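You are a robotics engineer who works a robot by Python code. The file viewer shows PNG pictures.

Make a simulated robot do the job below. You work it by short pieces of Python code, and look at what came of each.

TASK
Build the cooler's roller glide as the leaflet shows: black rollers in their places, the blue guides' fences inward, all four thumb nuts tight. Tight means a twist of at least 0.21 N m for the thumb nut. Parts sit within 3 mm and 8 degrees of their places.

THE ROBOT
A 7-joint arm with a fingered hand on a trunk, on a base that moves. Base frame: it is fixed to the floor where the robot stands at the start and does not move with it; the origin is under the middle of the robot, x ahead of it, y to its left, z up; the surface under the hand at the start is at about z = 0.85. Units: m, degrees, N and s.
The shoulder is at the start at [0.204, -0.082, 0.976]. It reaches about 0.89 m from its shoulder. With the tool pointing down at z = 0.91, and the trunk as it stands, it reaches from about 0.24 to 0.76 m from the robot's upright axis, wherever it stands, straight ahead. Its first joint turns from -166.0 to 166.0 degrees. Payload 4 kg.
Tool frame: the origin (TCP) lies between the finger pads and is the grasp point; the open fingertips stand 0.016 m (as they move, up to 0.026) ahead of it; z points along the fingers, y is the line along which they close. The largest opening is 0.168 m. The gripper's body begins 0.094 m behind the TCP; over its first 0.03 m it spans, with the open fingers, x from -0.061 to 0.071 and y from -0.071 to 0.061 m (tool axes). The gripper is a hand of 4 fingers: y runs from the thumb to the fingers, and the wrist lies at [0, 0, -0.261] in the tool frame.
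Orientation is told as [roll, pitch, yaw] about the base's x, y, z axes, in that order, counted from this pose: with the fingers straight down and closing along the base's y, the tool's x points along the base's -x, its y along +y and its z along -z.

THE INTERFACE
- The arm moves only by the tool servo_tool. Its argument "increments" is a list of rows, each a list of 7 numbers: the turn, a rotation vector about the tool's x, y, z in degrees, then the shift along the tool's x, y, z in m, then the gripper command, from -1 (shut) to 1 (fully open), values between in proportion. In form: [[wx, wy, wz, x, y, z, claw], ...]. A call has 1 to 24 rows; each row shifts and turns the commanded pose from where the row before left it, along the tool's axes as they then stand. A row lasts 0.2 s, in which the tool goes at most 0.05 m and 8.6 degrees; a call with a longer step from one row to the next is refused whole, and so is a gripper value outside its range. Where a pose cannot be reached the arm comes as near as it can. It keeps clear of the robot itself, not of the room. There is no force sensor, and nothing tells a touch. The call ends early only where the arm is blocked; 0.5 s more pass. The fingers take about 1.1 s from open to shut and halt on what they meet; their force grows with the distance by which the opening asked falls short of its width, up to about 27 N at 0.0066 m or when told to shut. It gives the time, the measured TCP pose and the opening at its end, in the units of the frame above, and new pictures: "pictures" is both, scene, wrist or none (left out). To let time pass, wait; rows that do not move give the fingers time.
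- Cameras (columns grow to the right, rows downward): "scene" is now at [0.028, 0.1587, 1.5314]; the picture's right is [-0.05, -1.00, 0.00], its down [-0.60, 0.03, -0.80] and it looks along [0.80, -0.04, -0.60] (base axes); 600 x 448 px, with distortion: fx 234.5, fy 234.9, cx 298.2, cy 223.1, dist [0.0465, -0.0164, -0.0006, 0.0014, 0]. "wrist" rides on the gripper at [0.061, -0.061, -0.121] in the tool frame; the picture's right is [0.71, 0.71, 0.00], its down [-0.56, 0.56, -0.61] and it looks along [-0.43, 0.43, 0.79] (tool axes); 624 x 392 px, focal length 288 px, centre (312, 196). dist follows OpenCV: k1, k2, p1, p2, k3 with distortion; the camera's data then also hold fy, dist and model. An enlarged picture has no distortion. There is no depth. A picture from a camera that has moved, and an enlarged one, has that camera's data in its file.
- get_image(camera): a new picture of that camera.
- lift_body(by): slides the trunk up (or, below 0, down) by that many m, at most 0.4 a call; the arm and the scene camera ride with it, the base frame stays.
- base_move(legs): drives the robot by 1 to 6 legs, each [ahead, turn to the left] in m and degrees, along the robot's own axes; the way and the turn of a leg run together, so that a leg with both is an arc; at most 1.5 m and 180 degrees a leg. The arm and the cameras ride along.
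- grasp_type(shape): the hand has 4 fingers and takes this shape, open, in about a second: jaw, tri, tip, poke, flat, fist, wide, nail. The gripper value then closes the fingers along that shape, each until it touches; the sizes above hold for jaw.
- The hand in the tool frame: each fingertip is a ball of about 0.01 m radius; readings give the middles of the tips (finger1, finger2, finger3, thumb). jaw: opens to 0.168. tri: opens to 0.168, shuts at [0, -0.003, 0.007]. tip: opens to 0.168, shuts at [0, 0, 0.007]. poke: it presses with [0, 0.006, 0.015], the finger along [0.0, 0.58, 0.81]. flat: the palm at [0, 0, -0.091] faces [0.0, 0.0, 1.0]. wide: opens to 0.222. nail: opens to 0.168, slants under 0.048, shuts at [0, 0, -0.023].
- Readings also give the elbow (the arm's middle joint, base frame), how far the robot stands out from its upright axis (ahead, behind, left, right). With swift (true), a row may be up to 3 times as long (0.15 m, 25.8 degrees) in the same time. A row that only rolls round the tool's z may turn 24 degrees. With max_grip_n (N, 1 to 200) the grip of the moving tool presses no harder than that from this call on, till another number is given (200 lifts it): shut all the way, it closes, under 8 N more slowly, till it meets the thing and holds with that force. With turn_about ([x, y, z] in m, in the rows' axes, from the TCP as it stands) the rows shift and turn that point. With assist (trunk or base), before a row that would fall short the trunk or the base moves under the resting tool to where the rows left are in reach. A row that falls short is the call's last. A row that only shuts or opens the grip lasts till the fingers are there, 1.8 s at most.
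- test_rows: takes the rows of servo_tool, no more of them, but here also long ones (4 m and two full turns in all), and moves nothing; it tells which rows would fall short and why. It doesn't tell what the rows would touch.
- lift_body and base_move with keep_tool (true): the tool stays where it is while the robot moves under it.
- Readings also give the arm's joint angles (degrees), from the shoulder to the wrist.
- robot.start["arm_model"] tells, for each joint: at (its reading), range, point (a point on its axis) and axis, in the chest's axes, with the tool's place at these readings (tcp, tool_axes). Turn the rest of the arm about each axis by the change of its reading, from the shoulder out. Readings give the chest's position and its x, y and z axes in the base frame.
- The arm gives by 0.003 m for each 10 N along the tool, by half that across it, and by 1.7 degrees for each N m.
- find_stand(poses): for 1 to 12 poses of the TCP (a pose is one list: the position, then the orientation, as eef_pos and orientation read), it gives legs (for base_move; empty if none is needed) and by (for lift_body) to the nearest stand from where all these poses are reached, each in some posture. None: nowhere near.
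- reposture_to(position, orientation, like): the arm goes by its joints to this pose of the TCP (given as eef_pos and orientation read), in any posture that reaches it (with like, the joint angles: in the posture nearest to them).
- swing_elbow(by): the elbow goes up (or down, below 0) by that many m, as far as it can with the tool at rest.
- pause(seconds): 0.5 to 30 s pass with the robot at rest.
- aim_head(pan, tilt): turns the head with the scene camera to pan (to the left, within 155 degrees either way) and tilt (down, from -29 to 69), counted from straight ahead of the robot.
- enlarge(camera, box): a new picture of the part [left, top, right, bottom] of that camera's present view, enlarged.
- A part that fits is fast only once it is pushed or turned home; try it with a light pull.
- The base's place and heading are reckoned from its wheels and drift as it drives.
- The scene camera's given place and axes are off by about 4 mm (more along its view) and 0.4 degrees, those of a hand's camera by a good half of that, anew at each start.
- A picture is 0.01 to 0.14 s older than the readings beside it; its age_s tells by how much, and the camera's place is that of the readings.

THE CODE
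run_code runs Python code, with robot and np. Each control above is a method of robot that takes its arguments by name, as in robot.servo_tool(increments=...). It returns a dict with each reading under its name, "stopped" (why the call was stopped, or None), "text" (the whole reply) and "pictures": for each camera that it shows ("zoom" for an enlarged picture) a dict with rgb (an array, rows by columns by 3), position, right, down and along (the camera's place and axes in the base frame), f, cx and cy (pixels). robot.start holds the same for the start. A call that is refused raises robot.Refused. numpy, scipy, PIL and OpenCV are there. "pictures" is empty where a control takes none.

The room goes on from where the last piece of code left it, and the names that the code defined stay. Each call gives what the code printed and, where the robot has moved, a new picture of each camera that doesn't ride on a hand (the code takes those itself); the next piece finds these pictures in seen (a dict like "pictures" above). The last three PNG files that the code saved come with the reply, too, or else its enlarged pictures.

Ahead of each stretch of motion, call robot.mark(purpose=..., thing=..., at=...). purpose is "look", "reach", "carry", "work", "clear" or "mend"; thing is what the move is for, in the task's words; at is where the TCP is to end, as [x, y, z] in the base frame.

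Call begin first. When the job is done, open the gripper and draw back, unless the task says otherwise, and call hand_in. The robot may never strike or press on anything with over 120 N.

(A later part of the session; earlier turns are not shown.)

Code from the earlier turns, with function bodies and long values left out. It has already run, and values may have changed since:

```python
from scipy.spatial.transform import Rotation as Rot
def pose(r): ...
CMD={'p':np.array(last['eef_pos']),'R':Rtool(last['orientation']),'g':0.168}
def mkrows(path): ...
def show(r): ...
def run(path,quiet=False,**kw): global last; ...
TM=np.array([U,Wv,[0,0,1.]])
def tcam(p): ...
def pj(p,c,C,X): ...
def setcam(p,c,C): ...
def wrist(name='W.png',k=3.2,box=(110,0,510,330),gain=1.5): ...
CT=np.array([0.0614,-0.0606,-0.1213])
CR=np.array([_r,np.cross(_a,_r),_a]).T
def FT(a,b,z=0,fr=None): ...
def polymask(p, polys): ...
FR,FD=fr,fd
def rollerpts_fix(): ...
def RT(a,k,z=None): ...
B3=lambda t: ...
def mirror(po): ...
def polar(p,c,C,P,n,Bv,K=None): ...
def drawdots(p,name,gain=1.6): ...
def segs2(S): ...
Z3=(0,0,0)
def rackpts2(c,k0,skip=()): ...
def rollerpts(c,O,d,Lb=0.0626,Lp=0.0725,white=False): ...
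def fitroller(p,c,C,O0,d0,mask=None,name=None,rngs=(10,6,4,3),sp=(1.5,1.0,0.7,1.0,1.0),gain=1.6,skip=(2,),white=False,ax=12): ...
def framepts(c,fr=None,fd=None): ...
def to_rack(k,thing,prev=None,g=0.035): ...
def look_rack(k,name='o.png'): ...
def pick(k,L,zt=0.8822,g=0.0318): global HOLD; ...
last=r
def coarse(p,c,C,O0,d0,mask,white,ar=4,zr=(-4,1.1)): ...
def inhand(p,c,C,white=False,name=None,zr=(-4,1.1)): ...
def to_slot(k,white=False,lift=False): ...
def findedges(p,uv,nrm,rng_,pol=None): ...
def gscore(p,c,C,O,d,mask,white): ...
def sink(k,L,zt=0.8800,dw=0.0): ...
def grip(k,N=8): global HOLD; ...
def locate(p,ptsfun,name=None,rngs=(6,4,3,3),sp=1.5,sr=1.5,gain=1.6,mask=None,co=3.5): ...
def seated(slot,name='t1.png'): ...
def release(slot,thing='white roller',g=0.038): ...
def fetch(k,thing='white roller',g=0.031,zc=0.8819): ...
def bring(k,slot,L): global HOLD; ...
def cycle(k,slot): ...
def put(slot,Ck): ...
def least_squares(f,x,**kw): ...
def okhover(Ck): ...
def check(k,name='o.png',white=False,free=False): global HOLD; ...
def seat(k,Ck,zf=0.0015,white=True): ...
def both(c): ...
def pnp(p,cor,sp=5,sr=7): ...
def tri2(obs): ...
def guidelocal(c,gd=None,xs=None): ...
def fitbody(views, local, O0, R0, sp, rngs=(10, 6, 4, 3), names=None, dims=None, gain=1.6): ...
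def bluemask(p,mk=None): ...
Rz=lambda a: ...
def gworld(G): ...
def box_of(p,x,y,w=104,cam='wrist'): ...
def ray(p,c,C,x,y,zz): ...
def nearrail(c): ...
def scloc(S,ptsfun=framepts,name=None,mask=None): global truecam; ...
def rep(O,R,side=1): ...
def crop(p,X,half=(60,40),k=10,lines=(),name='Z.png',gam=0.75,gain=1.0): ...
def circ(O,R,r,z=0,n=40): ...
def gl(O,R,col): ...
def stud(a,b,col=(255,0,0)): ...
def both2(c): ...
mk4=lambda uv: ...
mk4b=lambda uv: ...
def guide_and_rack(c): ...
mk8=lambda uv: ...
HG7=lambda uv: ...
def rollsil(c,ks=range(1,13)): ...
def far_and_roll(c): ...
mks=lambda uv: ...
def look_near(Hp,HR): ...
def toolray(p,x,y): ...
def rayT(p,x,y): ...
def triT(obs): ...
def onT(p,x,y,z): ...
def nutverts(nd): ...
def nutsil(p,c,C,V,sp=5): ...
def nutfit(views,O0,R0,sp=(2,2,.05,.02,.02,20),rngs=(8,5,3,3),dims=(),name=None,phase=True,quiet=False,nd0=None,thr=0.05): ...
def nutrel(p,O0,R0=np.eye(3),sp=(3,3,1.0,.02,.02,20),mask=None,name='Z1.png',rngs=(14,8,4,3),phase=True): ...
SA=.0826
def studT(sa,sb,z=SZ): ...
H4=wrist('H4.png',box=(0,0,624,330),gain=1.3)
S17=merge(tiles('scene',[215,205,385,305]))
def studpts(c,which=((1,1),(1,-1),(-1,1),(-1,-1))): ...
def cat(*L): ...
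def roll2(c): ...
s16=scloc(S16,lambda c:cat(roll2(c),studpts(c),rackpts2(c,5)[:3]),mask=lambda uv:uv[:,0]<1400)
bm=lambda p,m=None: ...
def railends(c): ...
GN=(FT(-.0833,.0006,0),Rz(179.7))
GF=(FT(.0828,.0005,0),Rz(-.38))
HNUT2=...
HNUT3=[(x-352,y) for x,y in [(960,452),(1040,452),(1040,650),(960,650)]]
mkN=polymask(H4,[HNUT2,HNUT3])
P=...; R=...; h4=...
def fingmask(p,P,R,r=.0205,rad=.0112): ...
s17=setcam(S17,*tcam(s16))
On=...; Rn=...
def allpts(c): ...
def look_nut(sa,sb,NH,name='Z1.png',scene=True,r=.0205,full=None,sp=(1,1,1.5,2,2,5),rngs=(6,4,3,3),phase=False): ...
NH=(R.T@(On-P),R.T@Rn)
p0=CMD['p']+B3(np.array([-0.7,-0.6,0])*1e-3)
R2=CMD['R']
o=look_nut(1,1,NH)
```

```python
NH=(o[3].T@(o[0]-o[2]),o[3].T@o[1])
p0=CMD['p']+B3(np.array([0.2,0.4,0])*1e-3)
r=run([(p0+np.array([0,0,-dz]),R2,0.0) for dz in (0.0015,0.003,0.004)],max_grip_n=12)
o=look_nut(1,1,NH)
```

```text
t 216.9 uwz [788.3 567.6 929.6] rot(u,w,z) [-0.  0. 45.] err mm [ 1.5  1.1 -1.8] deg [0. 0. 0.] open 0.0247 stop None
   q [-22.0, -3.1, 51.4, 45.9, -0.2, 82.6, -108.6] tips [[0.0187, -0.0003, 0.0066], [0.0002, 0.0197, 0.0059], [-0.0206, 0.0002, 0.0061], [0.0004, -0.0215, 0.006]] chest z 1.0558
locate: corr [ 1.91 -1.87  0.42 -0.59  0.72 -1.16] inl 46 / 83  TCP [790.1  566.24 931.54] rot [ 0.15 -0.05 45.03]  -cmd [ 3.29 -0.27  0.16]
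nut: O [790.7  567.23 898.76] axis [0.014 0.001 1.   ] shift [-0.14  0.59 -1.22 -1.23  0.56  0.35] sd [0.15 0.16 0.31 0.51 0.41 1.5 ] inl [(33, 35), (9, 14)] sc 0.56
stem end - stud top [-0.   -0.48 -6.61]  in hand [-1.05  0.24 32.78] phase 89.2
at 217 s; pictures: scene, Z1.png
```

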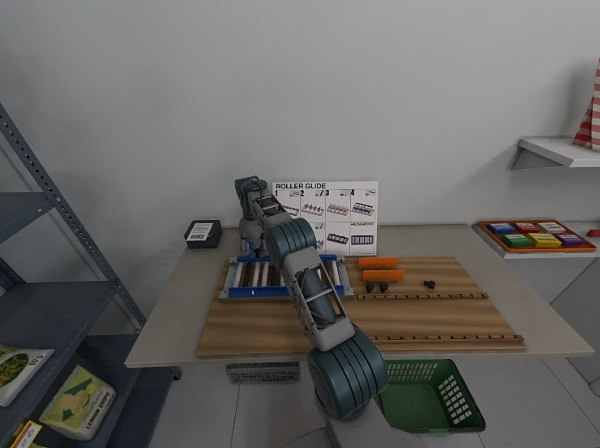

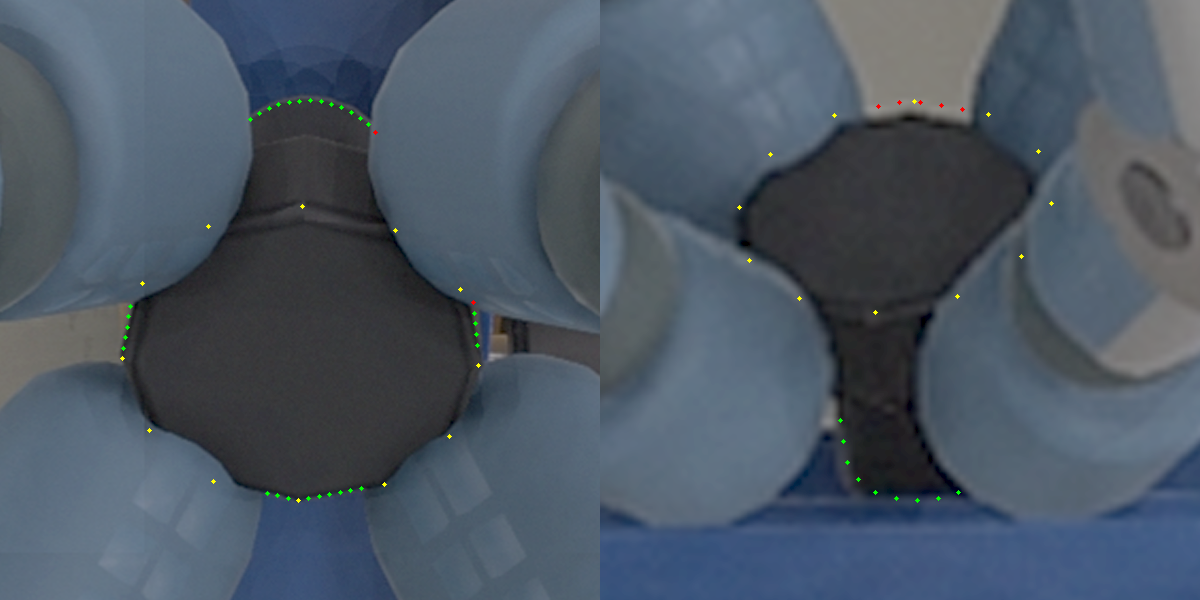

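```python
OFFN=np.array([3.4,0.8,-1.9])*1e-3
def predcam(G,P,R): return setcam(G,P+R@CT,R@CR)
def loc_best(G,fn_=None,mask=None,name=None,off=None,zs=(0,-1.5,1.5)):
    import io,contextlib
    fn_=allpts if fn_ is None else fn_; mask=mkN if mask is None else mask; off=OFFN if off is None else off; best=None
    Rr=TM@pose(last)[1]
    for dz in zs:
        buf=io.StringIO()
        with contextlib.redirect_stdout(buf): q,P,R=locate(predcam(G,TM@CMD['p']+off+[0,0,dz*1e-3],Rr),fn_,None,mask=mask,co=1.8)
        n=sum(g_ for a,g_ in q['dots'])
        if best is None or n>best[0]: best=(n,q,P,R,buf.getvalue())
    print(best[4],end='')
    if name: drawdots(best[1],name,1.2)
    return best[1:4]
def scene_at(X):
    u_=pj(S17,*tcam(s16),X); x=298.2+(u_[0]-S17['cx'])*234.5/S17['f']; y=223.1+(u_[1]-S17['cy'])*234.9/S17['f']
    S=robot.enlarge(camera='scene',box=[float(x-50),float(y-37.33),float(x+50),float(y+37.33)])['pictures']['zoom']; return setcam(S,*tcam(s16))
def look_nut(sa,sb,NH,name='Z1.png',scene=True,r=.0205,full=None,sp=(1,1,1.5,2,2,5),rngs=(6,4,3,3),phase=False,world=False):
    global LQ,LS
    G=wrist(None,box=(0,0,624,330))
    q,P,R=loc_best(G,name=full); LQ=q
    views=[(q,fingmask(q,P,R,r=r,rad=.0098))]
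    if scene:
        s=scene_at(studT(sa,sb)+[0,0,.012]); LS=s; fm=fingmask(s,P,R,r=r,rad=.0098)
        yf=pj(s,*tcam(s),FT(SA-.0129,sb*.112,.0185))[1]-3 if sa>0 else 1e9
        views.append((s,lambda uv:fm(uv)&(uv[:,1]<yf)))
    O0,R0=NH if world else (P+R@NH[0],R@NH[1])
    On,Rn=nutfit(views,O0,R0,sp=sp,phase=phase,rngs=rngs,name=name,thr=0.04)
    print('stem end - stud top',np.round((On-studT(sa,sb))*1000,2),'gap to flange',round((On[2]-FR[3]-.0044)*1000,2),' in hand',np.round(R.T@(On-P)*1000,2),'phase',round(np.degrees(np.arctan2(Rn[1,0],Rn[0,0])),1))
    return On,Rn,P,R
o=look_nut(1,1,NH,full='F.png')
```

```text
locate: corr [-0.16  0.45 -0.63  1.88 -1.96  0.55] inl 108 / 144  TCP [790.23 567.99 929.01] rot [ 0.11 -0.11 45.03]  -cmd [ 3.43  1.48 -2.37]
nut: O [790.92 568.53 897.12] axis [ 0.011 -0.014  1.   ] shift [-0.09  0.16 -0.33 -0.35  0.47  0.37] sd [0.16 0.17 0.33 0.49 0.46 2.23] inl [(30, 35), (5, 8)] sc 0.6
stem end - stud top [ 0.21  0.82 -8.25] gap to flange 6.15  in hand [-0.78 -0.1  31.89] phase 89.2
at 217 s; pictures: F.png, Z1.png
```

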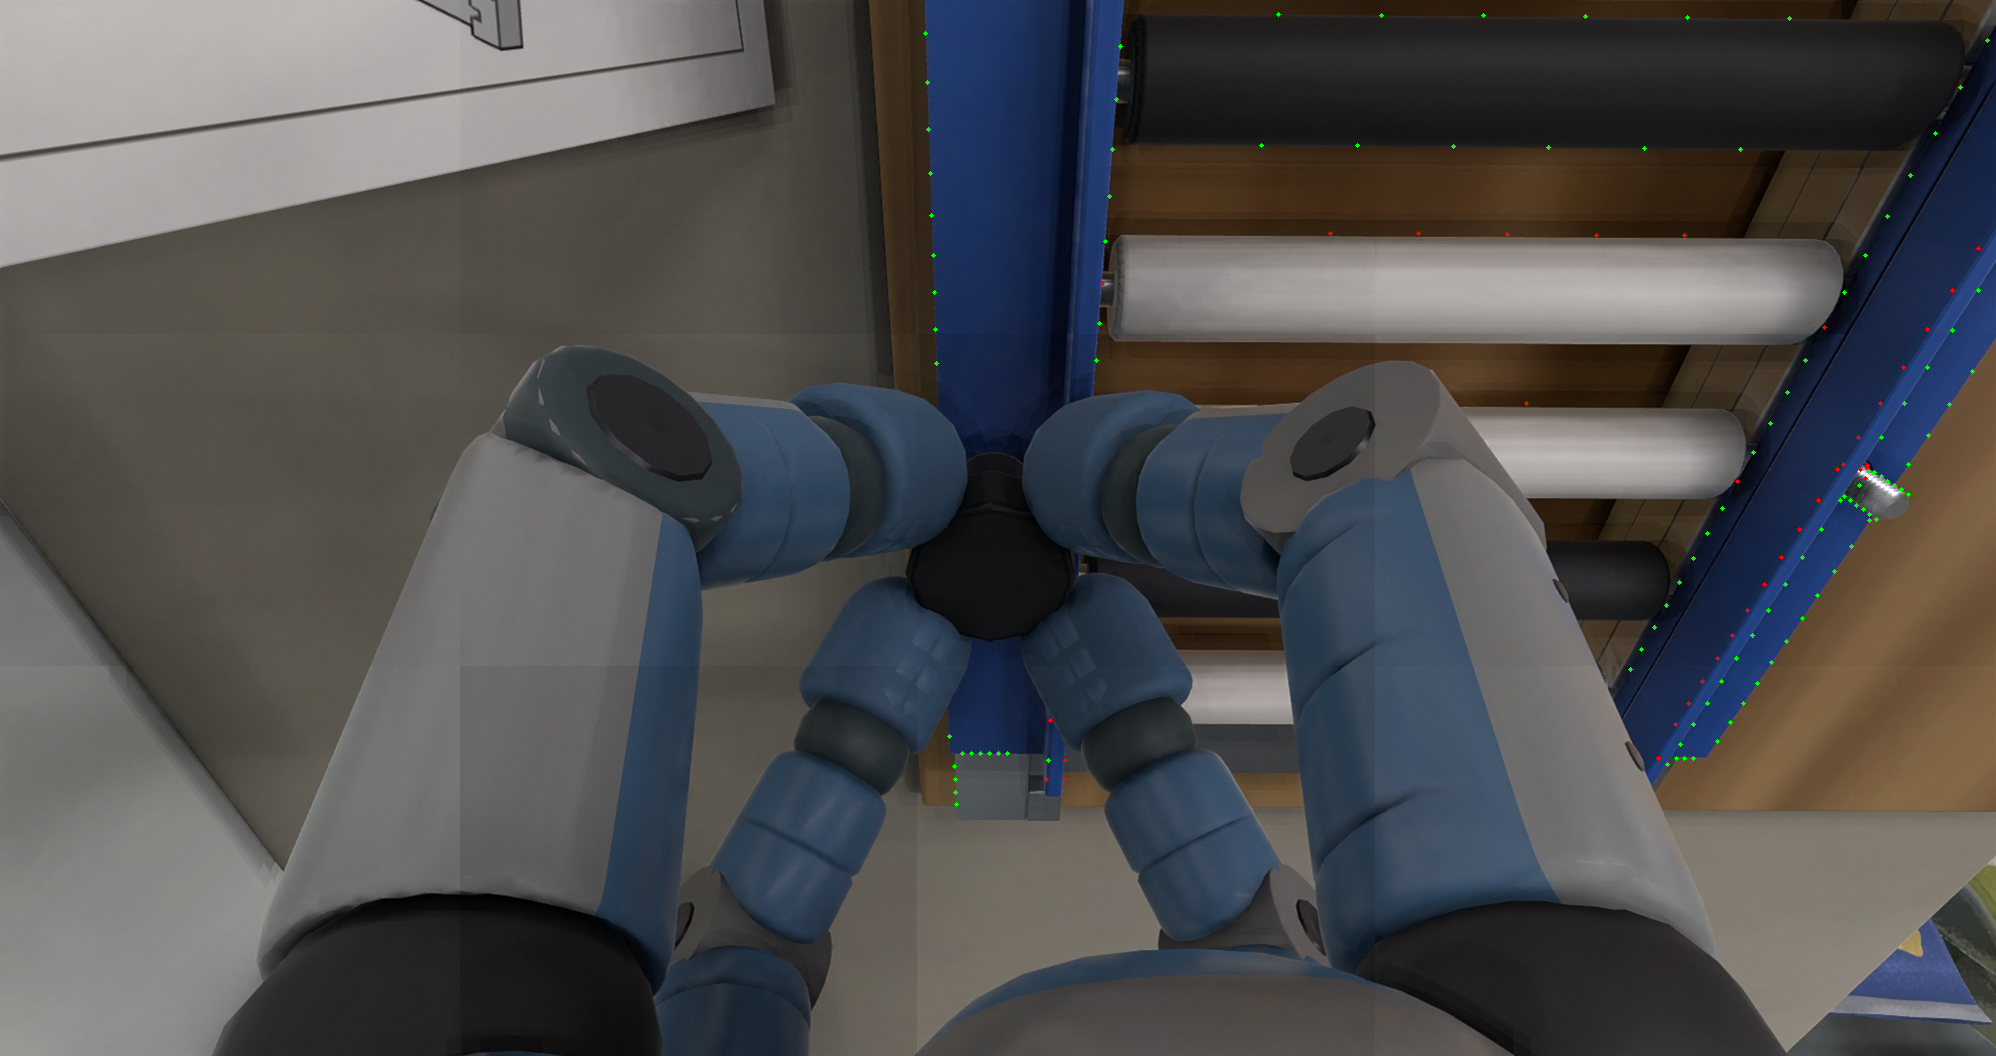

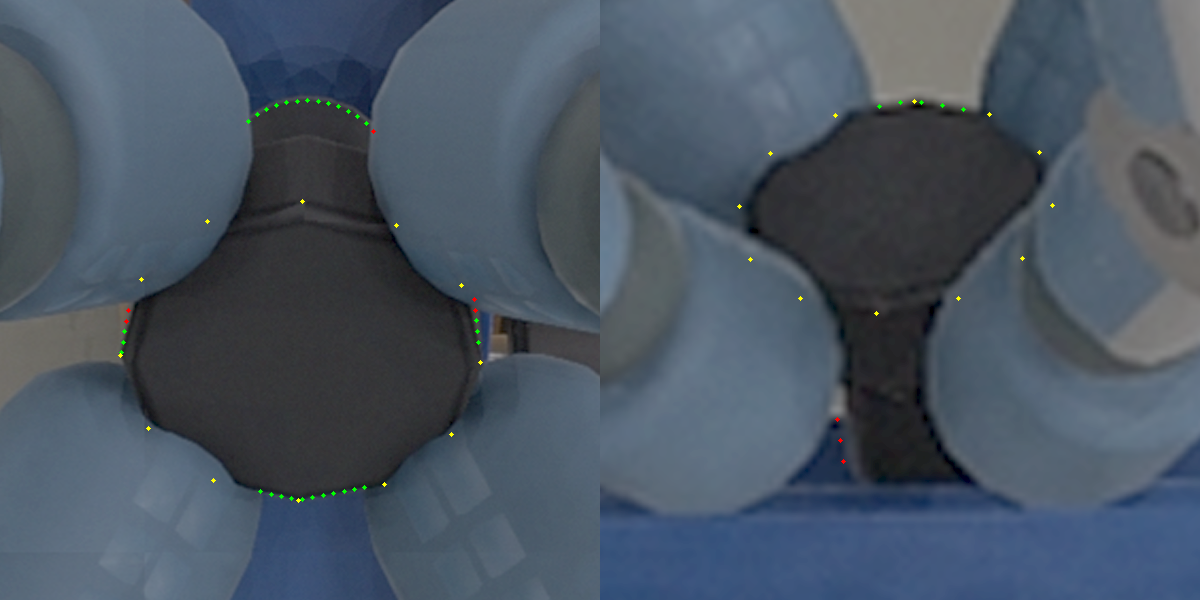

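```python
p0=CMD['p'].copy()
r=run([(p0+np.array([0,0,-dz]),R2,0.0) for dz in (0.0015,0.003,0.004)],max_grip_n=12)
o=look_nut(1,1,NH)
```

```text
t 218.0 uwz [788.1 566.6 928.4] rot(u,w,z) [ 0.07 -0.07 45.  ] err mm [1.3 0.  1. ] deg [ 0.07 -0.07  0.  ] open 0.025 stop None
   q [-21.9, -3.2, 51.1, 47.0, -0.1, 81.7, -108.6] tips [[0.0203, -0.0001, 0.0059], [0.0002, 0.0197, 0.0059], [-0.0206, 0.0002, 0.0061], [0.0004, -0.0215, 0.006]] chest z 1.0558
locate: corr [-0.69  0.05  0.9   1.46 -1.84  0.61] inl 111 / 151  TCP [789.69 567.54 926.5 ] rot [ 0.15 -0.18 45.04]  -cmd [ 2.88  1.03 -0.87]
nut: O [790.5  568.02 894.81] axis [ 0.001 -0.015  1.   ] shift [ 0.    0.07 -0.14 -0.36 -0.05  0.13] sd [0.15 0.18 0.34 0.49 0.44 2.27] inl [(32, 36), (5, 6)] sc 0.5
stem end - stud top [ -0.21   0.31 -10.57] gap to flange 3.83  in hand [-0.79 -0.23 31.7 ] phase 89.0
at 218 s; pictures: scene, Z1.png
```

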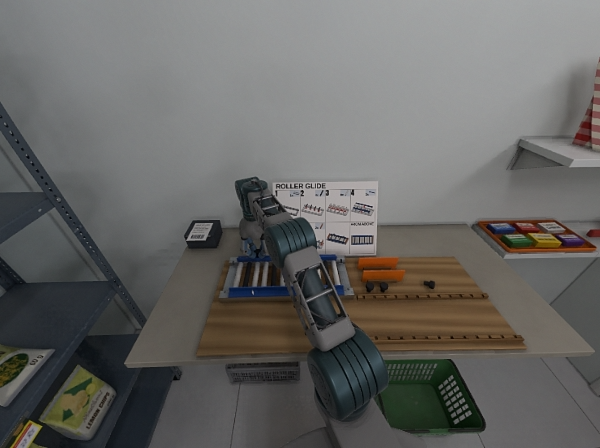

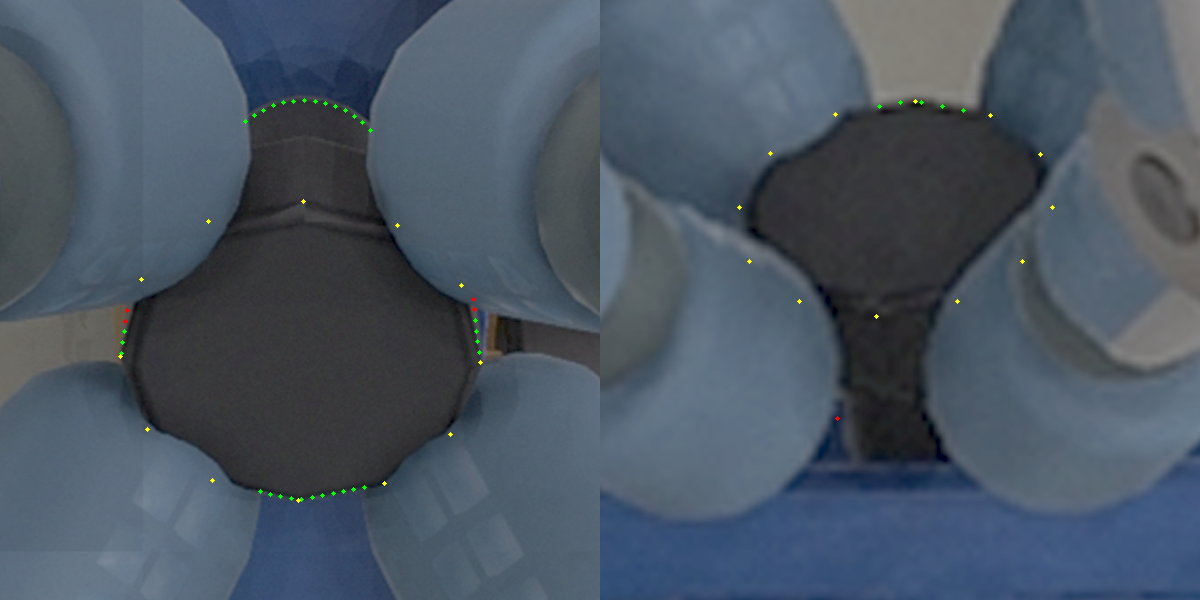

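```python
def rolls(total,g,first=10,lastd=8,mx=23.9):
    T=abs(total); 
    if T<=first+lastd: st=[T*.55,T*.45]
    else:
        n=int(np.ceil((T-first-lastd)/mx)); m=(T-first-lastd)/n; st=[first]+[m]*n+[lastd]
    a=np.cumsum(st)*np.sign(total); R0=CMD['R']
    return [(CMD['p'].copy(),R0@Rz(x),g) for x in a]
robot.mark(purpose='work',thing='thumb nut',at=[float(x) for x in CMD['p']-[0,0,0.003]])
NH=(o[3].T@(o[0]-o[2]),o[3].T@o[1])
path=rolls(270,0.0,first=14,lastd=17)
t=robot.test_rows(increments=mkrows(path)); print(len(path),t['text'])
r=run(path,max_grip_n=12)
o=look_nut(1,1,NH,full='F.png')
```

```text
12 every row is in reach
fingertips at the last pose, as now bent (base frame): [[0.879, 0.421, 0.921], [0.851, 0.425, 0.921], [0.855, 0.454, 0.921], [0.884, 0.449, 0.921]]
t 220.9 uwz [789.1 566.1 926.9] rot(u,w,z) [ -0.14   0.14 134.7 ] err mm [ 2.2 -0.4 -0.5] deg [-0.14  0.14 -0.3 ] open 0.0265 stop None
   q [-44.6, 25.2, 60.4, 29.7, 10.5, 90.1, 145.4] tips [[0.0192, -0.0003, 0.006], [0.0002, 0.0188, 0.0064], [-0.0198, 0.0001, 0.0062], [0.0001, -0.0213, 0.0051]] chest z 1.0534
locate: corr [ 0.76 -0.82  0.86  1.69  3.98  0.76] inl 128 / 168  TCP [790.49 566.62 925.18] rot [ -0.04   0.37 134.74]  -cmd [ 3.68  0.11 -2.19]
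nut: O [789.53 567.19 892.86] axis [0.002 0.004 1.   ] shift [-0.37 -0.13 -0.63  0.01 -0.93  0.36] sd [0.24 0.16 0.48 0.44 0.61 1.86] inl [(33, 35), (0, 0)] sc 0.31
stem end - stud top [ -1.18  -0.52 -12.52] gap to flange 1.88  in hand [-0.95  0.12 32.33] phase 179.1
at 221 s; pictures: scene, F.png, Z1.png
```

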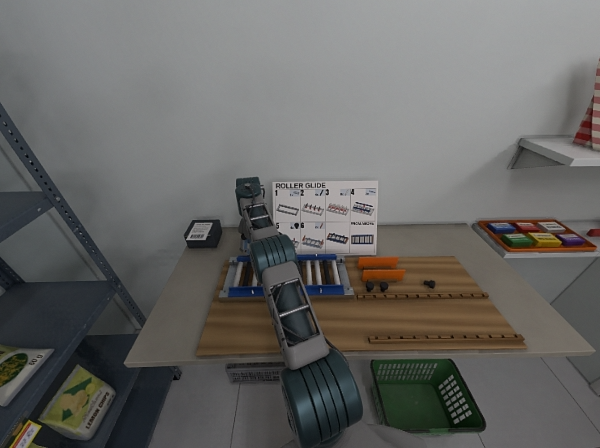

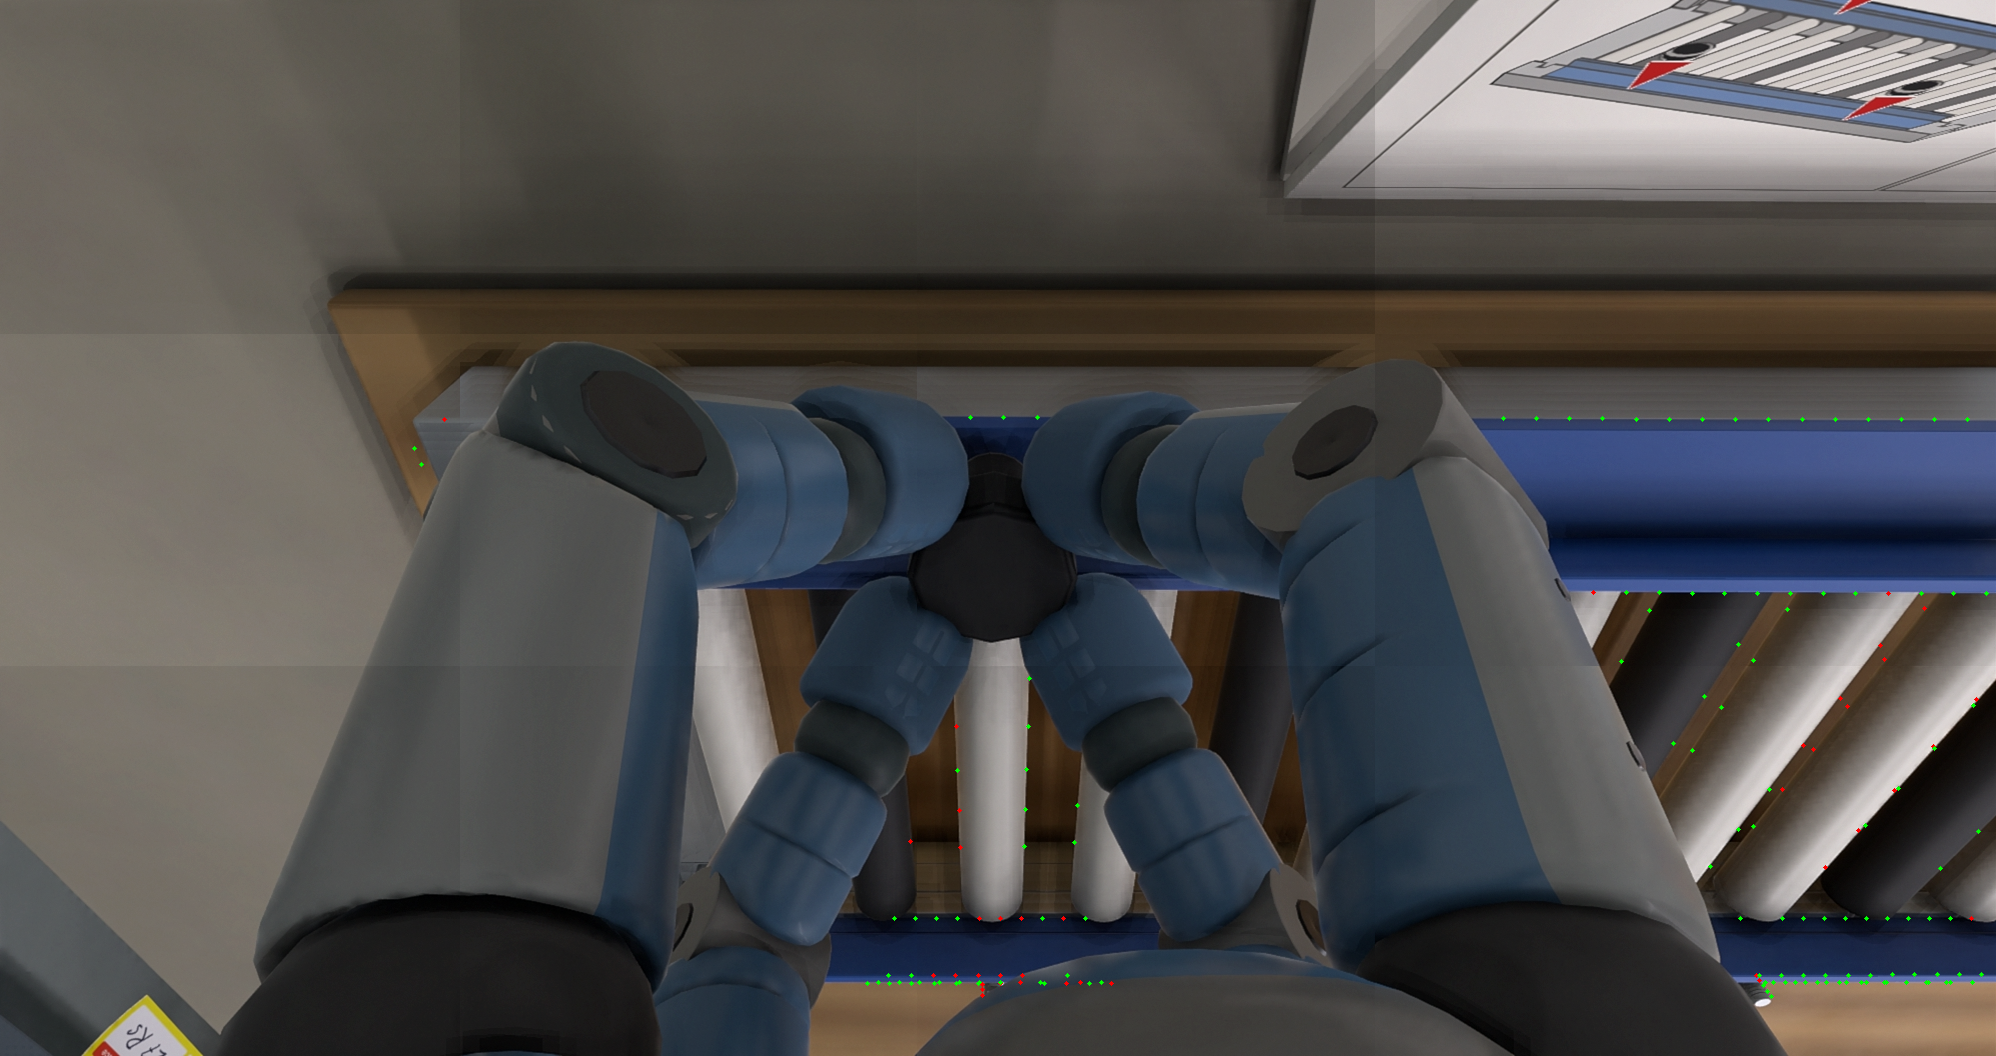

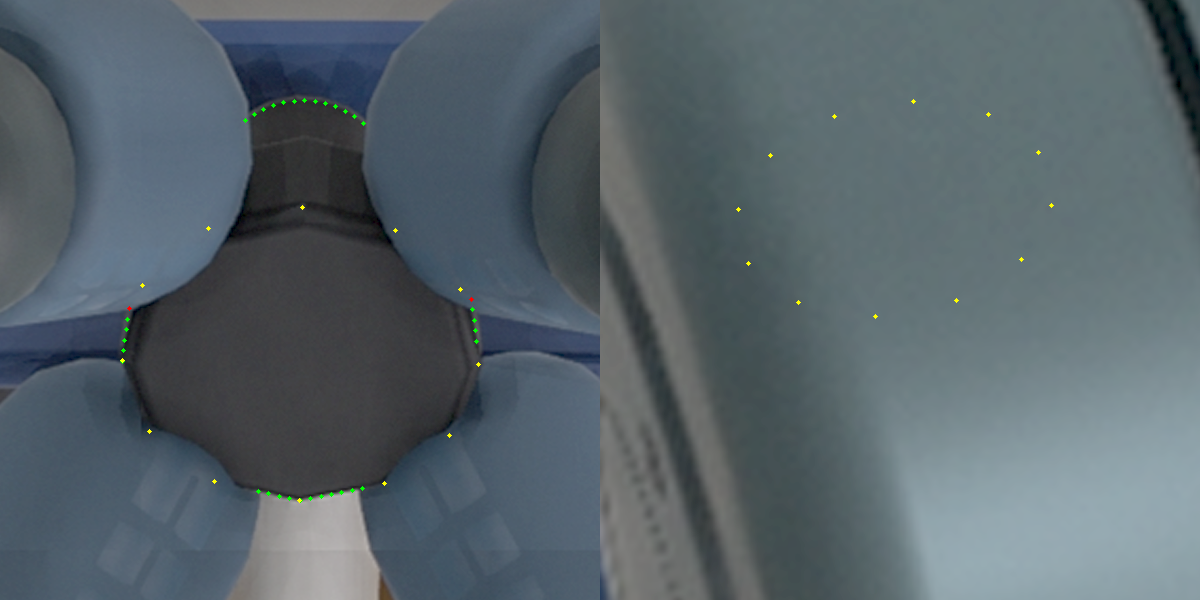

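```python
SREP0=np.array(S17['position']); SCAL=tcam(s16); SREPC=tcam(S17)[1]
def scam(S):
    c,C=tcam(S); return setcam(S,SCAL[0]+(c-TM@SREP0),C@SREPC.T@SCAL[1])
def scene_at(X):
    u_=pj(S17,SCAL[0]+[0,0,last['chest position'][2]-1.0558],SCAL[1],X); x=298.2+(u_[0]-S17['cx'])*234.5/S17['f']; y=223.1+(u_[1]-S17['cy'])*234.9/S17['f']
    return scam(robot.enlarge(camera='scene',box=[float(x-50),float(y-37.33),float(x+50),float(y+37.33)])['pictures']['zoom'])
NW=(studT(1,1,0.0044+0.0023),o[1])
path=[(CMD['p'].copy(),CMD['R'],0.038)]+rolls(-270,0.038,first=14,lastd=17)
r=run(path)
HOPEN=[(x-352,y) for x,y in [(150,1300),(150,1056),(200,940),(365,480),(440,330),(520,295),(660,345),(860,335),(935,420),(945,650),(915,770),(880,830),(840,1000),(1150,1000),(1120,830),(1085,770),(1052,650),(1065,420),(1130,340),(1340,350),(1480,305),(1540,340),(1640,560),(1780,950),(1850,1056),(1850,1300)]]
mkO=polymask(H4,[HOPEN,[(x-352,y) for x,y in [(900,440),(1090,440),(1090,660),(900,660)]]])
def look_open(sa,sb,NW,name='Z1.png',full=None,phase=True,sp=(.5,.5,1.5,.3,.3,20),scene=True):
    global mkN
    m=mkN; mkN=mkO
    try: return look_nut(sa,sb,NW,name=name,r=.028,full=full,world=True,phase=phase,sp=sp,rngs=(8,5,3,3),scene=scene)
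    finally: mkN=m
o=look_open(1,1,(NW[0],Rz(179.1)),full='F.png')
```

```text
t 224.7 uwz [788.3 568.3 927.6] rot(u,w,z) [-0.    0.14 45.1 ] err mm [1.5 1.8 0.2] deg [-0.    0.14  0.1 ] open 0.0382 stop None
   q [-23.2, -1.3, 51.9, 45.6, -0.5, 82.7, -108.8] tips [[0.0276, -0.0002, 0.007], [0.0004, 0.0283, 0.0057], [-0.0275, -0.0003, 0.007], [0.0001, -0.0282, 0.006]] chest z 1.0559
locate: corr [ 0.09  0.58  0.17  0.61 -0.58  0.38] inl 107 / 146  TCP [790.34 567.97 925.7 ] rot [ 0.03  0.11 45.12]  -cmd [ 3.53  1.46 -1.68]
nut: O [790.47 567.8  894.2 ] axis [ 0.002 -0.004  1.   ] shift [-0.24  0.09  0.93  0.2   0.09  1.46] sd [0.08 0.12 0.17 0.2  0.2  0.7 ] inl [(82, 95), (25, 31)] sc 0.68
stem end - stud top [ -0.24   0.09 -11.17] gap to flange 3.23  in hand [-0.   -0.26 31.49] phase -179.4
at 225 s; pictures: scene, F.png, Z1.png
```

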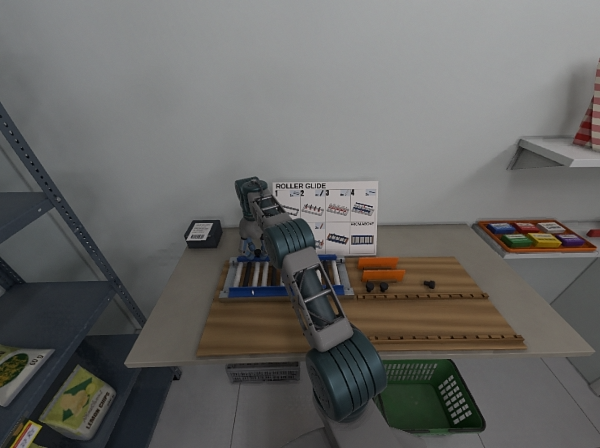

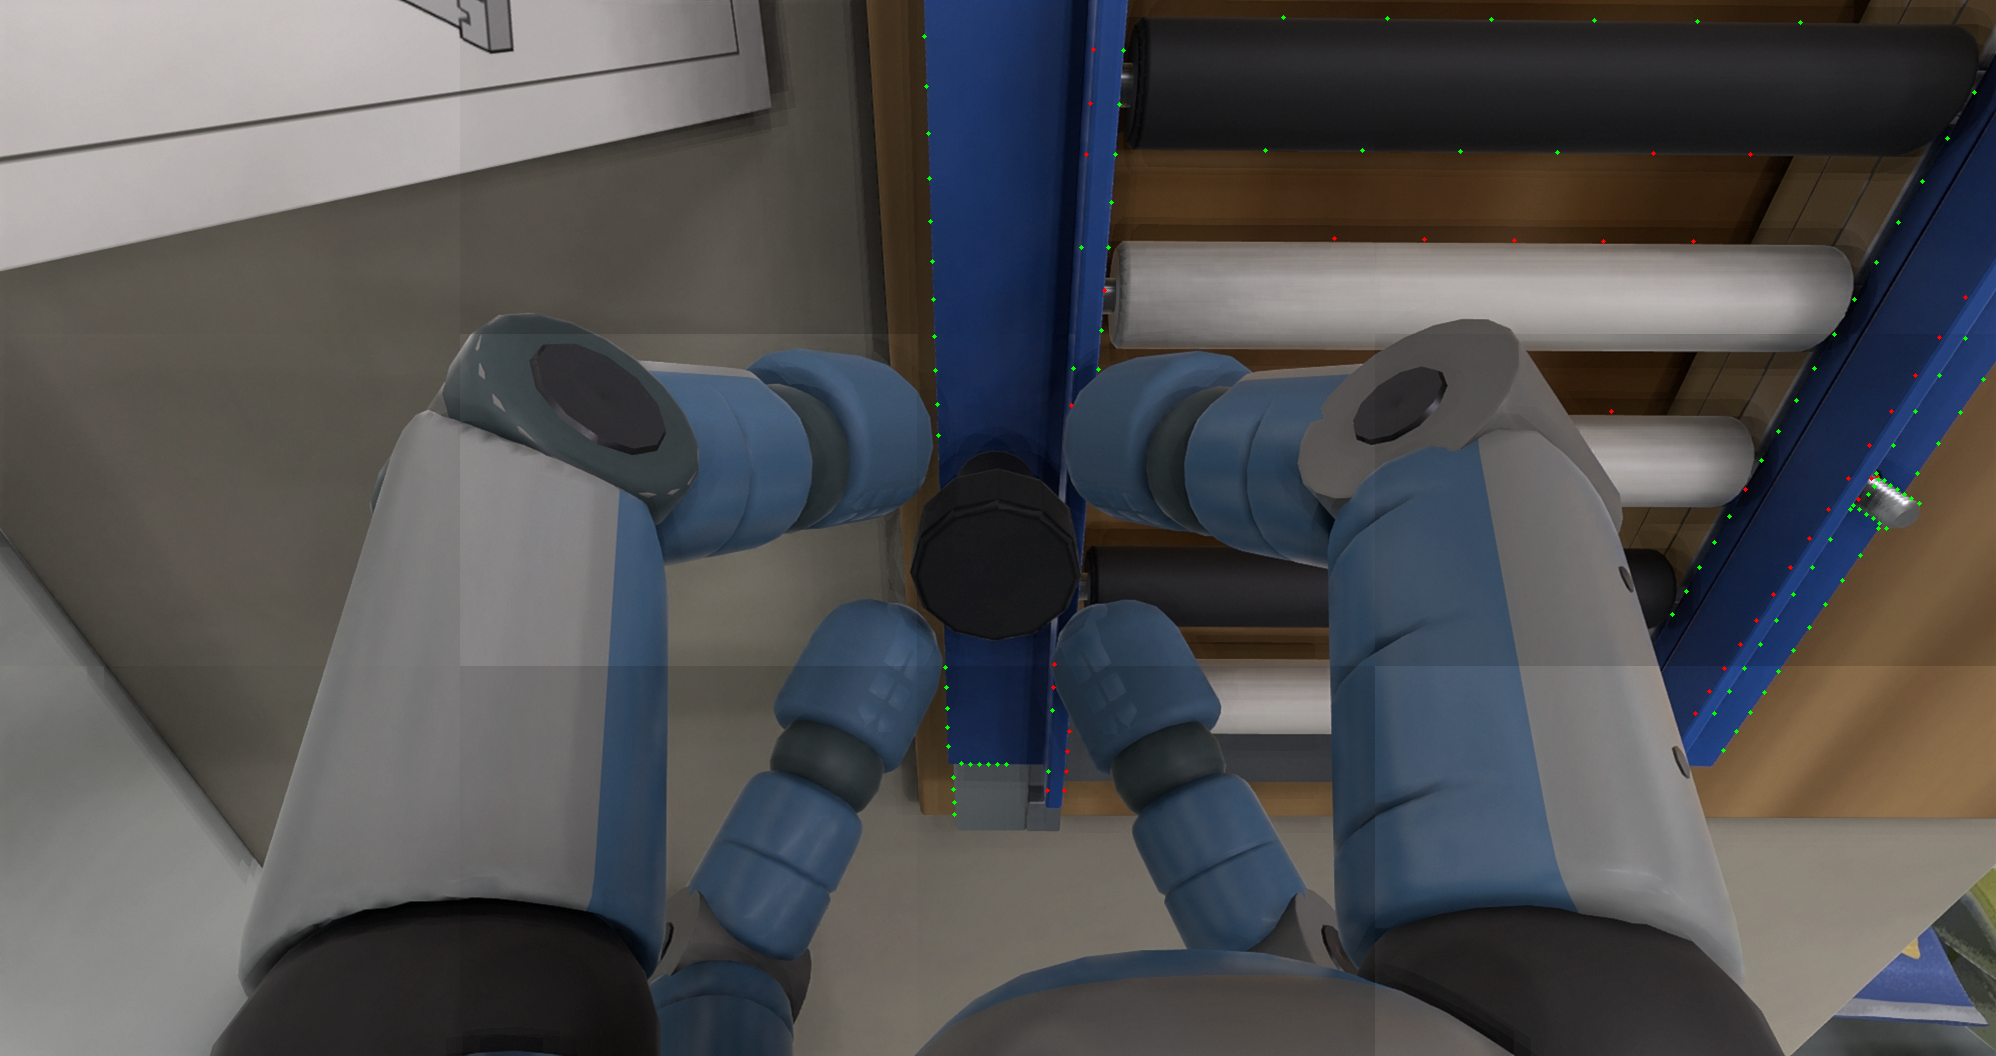

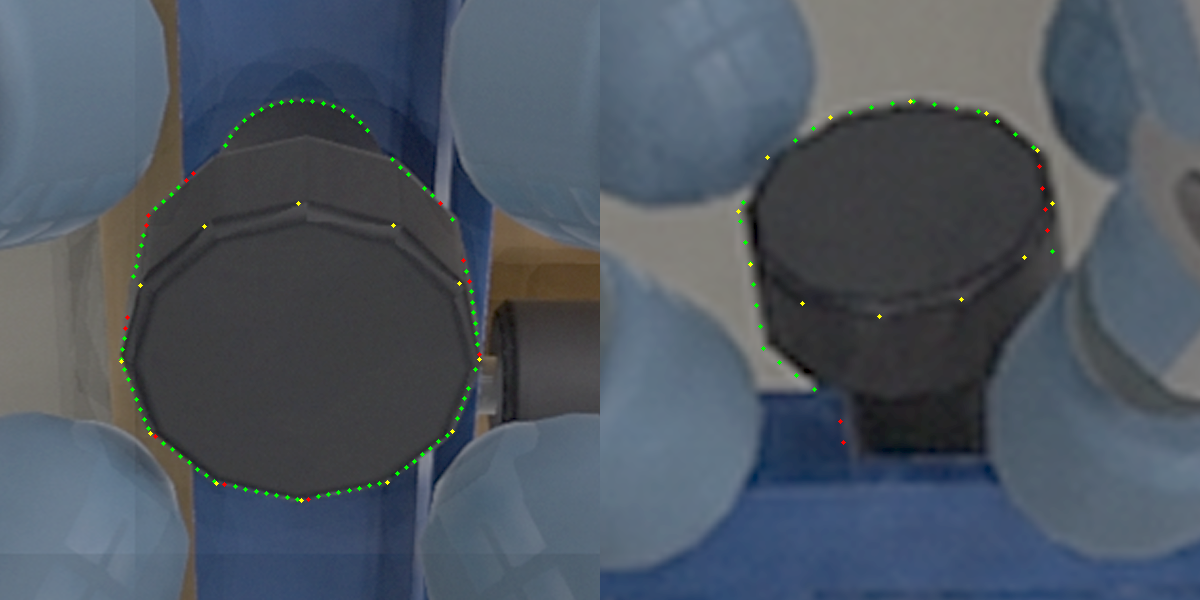

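```python
def fwd(total,F=12,feed=None,close=True):
    feed=total/360*1e-3 if feed is None else feed
    path=[(CMD['p'].copy(),CMD['R'],0.0)] if close else []
    p1=CMD['p']-np.array([0,0,feed]); R0=CMD['R']
    rest=total-8; n=int(np.ceil((rest-10)/23.9)); st=[8]+[(rest-10)/n]*n+[10] if total>40 else [total/np.ceil(total/8)]*int(np.ceil(total/8))
    path+=[(p1,R0@Rz(x),0.0) for x in np.cumsum(st)]
    return run(path,quiet=True,max_grip_n=F)
def back(total,g=0.038):
    return run([(CMD['p'].copy(),CMD['R'],g)]+rolls(-total,g,first=14,lastd=17),quiet=True)
def yawerr(r): return round(float(np.degrees(Rot.from_matrix(pose(r)[1]@CMD['R'].T).as_rotvec()[2])),2)
for i in range(3):
    z0=o[0][2]
    r=fwd(270); print('stroke end: j7',r['joint angles'][6],'yaw err',yawerr(r),'opening',r['opening'],r['fingertips'])
    r=back(270)
    o=look_open(1,1,(o[0]-[0,0,.00075],o[1]@Rz(-270)))
    print('   descent',round((z0-o[0][2])*1000,2))
    if z0-o[0][2]<0.0004: break
```

```text
stroke end: j7 142.3 yaw err -0.4 opening 0.0243 [[0.0197, -0.0003, 0.0058], [-0.0004, 0.0202, 0.0065], [-0.0196, -0.0005, 0.0072], [-0.001, -0.0209, 0.0059]]
locate: corr [-0.68  0.44 -0.68  1.35 -1.7   0.13] inl 112 / 142  TCP [789.72 567.91 924.16] rot [ 0.15  0.26 45.11]  -cmd [ 2.92  1.4  -2.47]
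nut: O [790.42 567.79 893.51] axis [ 0.004 -0.005  1.   ] shift [-0.05 -0.01  0.06  0.1   0.15 -0.6 ] sd [0.08 0.11 0.16 0.2  0.2  0.78] inl [(83, 98), (28, 30)] sc 0.7
stem end - stud top [ -0.29   0.08 -11.86] gap to flange 2.54  in hand [-0.45 -0.73 30.64] phase -90.0
   descent 0.69
stroke end: j7 132.6 yaw err -0.3 opening 0.0234 [[0.0204, 0.0, 0.0062], [0.0006, 0.0194, 0.0059], [-0.0196, 0.0007, 0.0054], [0.0005, -0.0213, 0.0065]]
locate: corr [-0.04  0.73 -1.88  0.81 -0.07 -0.1 ] inl 111 / 143  TCP [790.19 568.13 923.67] rot [ 0.05  0.14 45.29]  -cmd [ 3.38  1.62 -2.21]
nut: O [790.4  567.86 892.69] axis [ 0.005 -0.005  1.   ] shift [-0.01  0.07 -0.08 -0.02  0.02 -0.04] sd [0.08 0.11 0.16 0.2  0.19 0.79] inl [(84, 97), (28, 30)] sc 0.7
stem end - stud top [ -0.3    0.15 -12.69] gap to flange 1.71  in hand [ 0.01 -0.42 30.98] phase -0.1
   descent 0.83
stroke end: j7 134.9 yaw err -0.6 opening 0.0221 [[0.0198, -0.0004, 0.0065], [0.0003, 0.0196, 0.0058], [-0.0195, -0.001, 0.0063], [0.0003, -0.0206, 0.0075]]
locate: corr [-0.61 -0.01 -0.59  1.08 -3.01  1.34] inl 111 / 146  TCP [789.84 567.43 922.73] rot [-0.01  0.18 45.08]  -cmd [ 3.04  0.92 -2.4 ]
nut: O [790.33 567.65 891.91] axis [ 0.005 -0.005  1.   ] shift [-0.07 -0.21 -0.02  0.03  0.05 -1.17] sd [0.08 0.11 0.17 0.21 0.19 0.88] inl [(79, 95), (27, 29)] sc 0.72
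stem end - stud top [ -0.38  -0.06 -13.46] gap to flange 0.94  in hand [-0.57 -0.26 30.81] phase 88.8
   descent 0.77
at 248 s; pictures: scene, Z1.png
```

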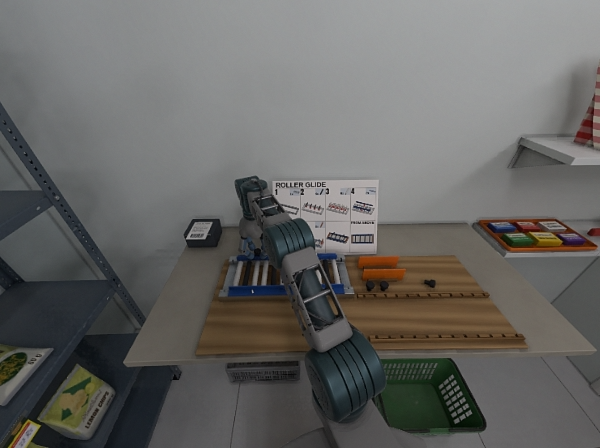

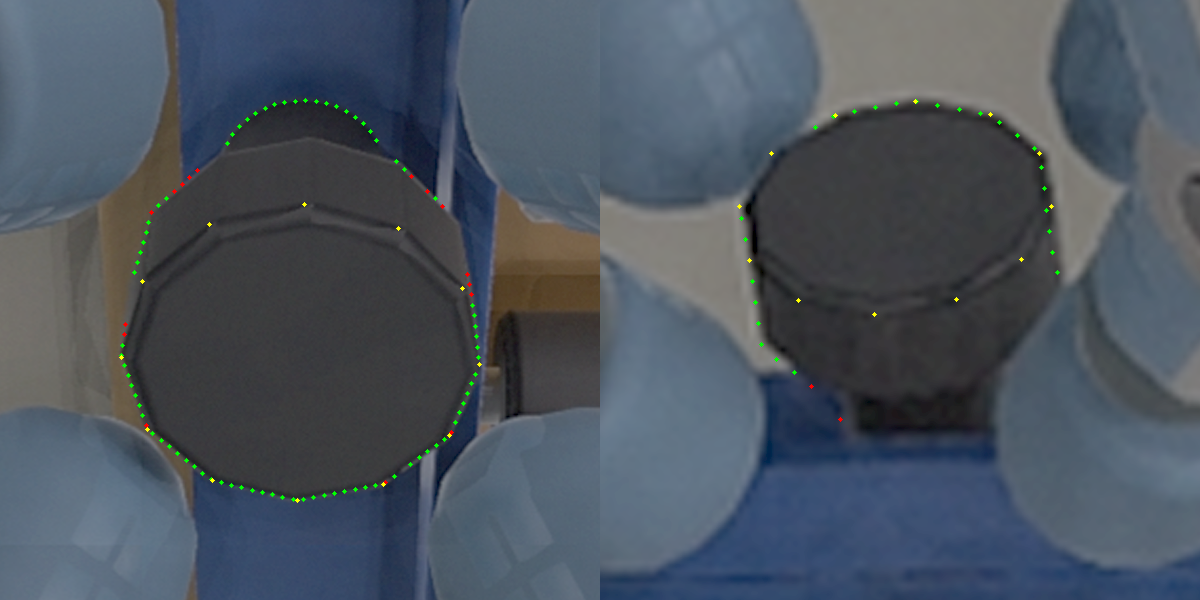

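```python
print(last['joint angles'],last['chest position'],last['robot x, y, heading'])
NH=(o[3].T@(o[0]-o[2]),o[3].T@o[1]); ph0=np.degrees(np.arctan2(o[1][1,0],o[1][0,0]))
r=fwd(270); show(r)
def phase_in_hand(o): M=o[3].T@o[1]; return round(float(np.degrees(np.arctan2(M[1,0],M[0,0]))),2)
print('before',phase_in_hand(o))
o2=look_nut(1,1,NH,scene=False,sp=(.7,.7,1,.5,.5,8),full='F.png'); print('after',phase_in_hand(o2))
```

```text
[-23.9, -0.4, 51.6, 45.5, -0.3, 83.0, -109.2] [0.1538, 0.2528, 1.0509] [0.1546, 0.251, -8.0]
t 251.9 uwz [790.1 566.2 923. ] rot(u,w,z) [  0.35   0.07 134.6 ] err mm [ 3.3 -0.3 -1.4] deg [ 0.35  0.07 -0.4 ] open 0.023 stop None
   q [-39.2, 15.8, 60.6, 28.8, 29.4, 90.7, 130.6] tips [[0.0201, -0.0005, 0.0058], [-0.001, 0.0203, 0.0063], [-0.0211, -0.0007, 0.0064], [-0.0001, -0.0196, 0.0062]] chest z 1.0483
before 136.31
locate: corr [-2.36 -0.44  0.79 -0.54 -3.19  1.08] inl 99 / 135  TCP [788.23 566.71 921.49] rot [  0.32  -0.11 134.66]  -cmd [ 1.42  0.2  -2.89]
nut: O [787.66 567.03 890.37] axis [ 0.002 -0.003  1.   ] shift [-0.41 -0.45 -0.31 -0.   -0.07 -3.26] sd [0.21 0.14 0.37 0.36 0.4  2.07] inl [(32, 35)] sc 0.42
stem end - stud top [ -3.04  -0.68 -15.  ] gap to flange -0.6  in hand [-0.54  0.35 31.12] phase 175.1
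after 139.57
at 252 s; pictures: scene, F.png, Z1.png
```

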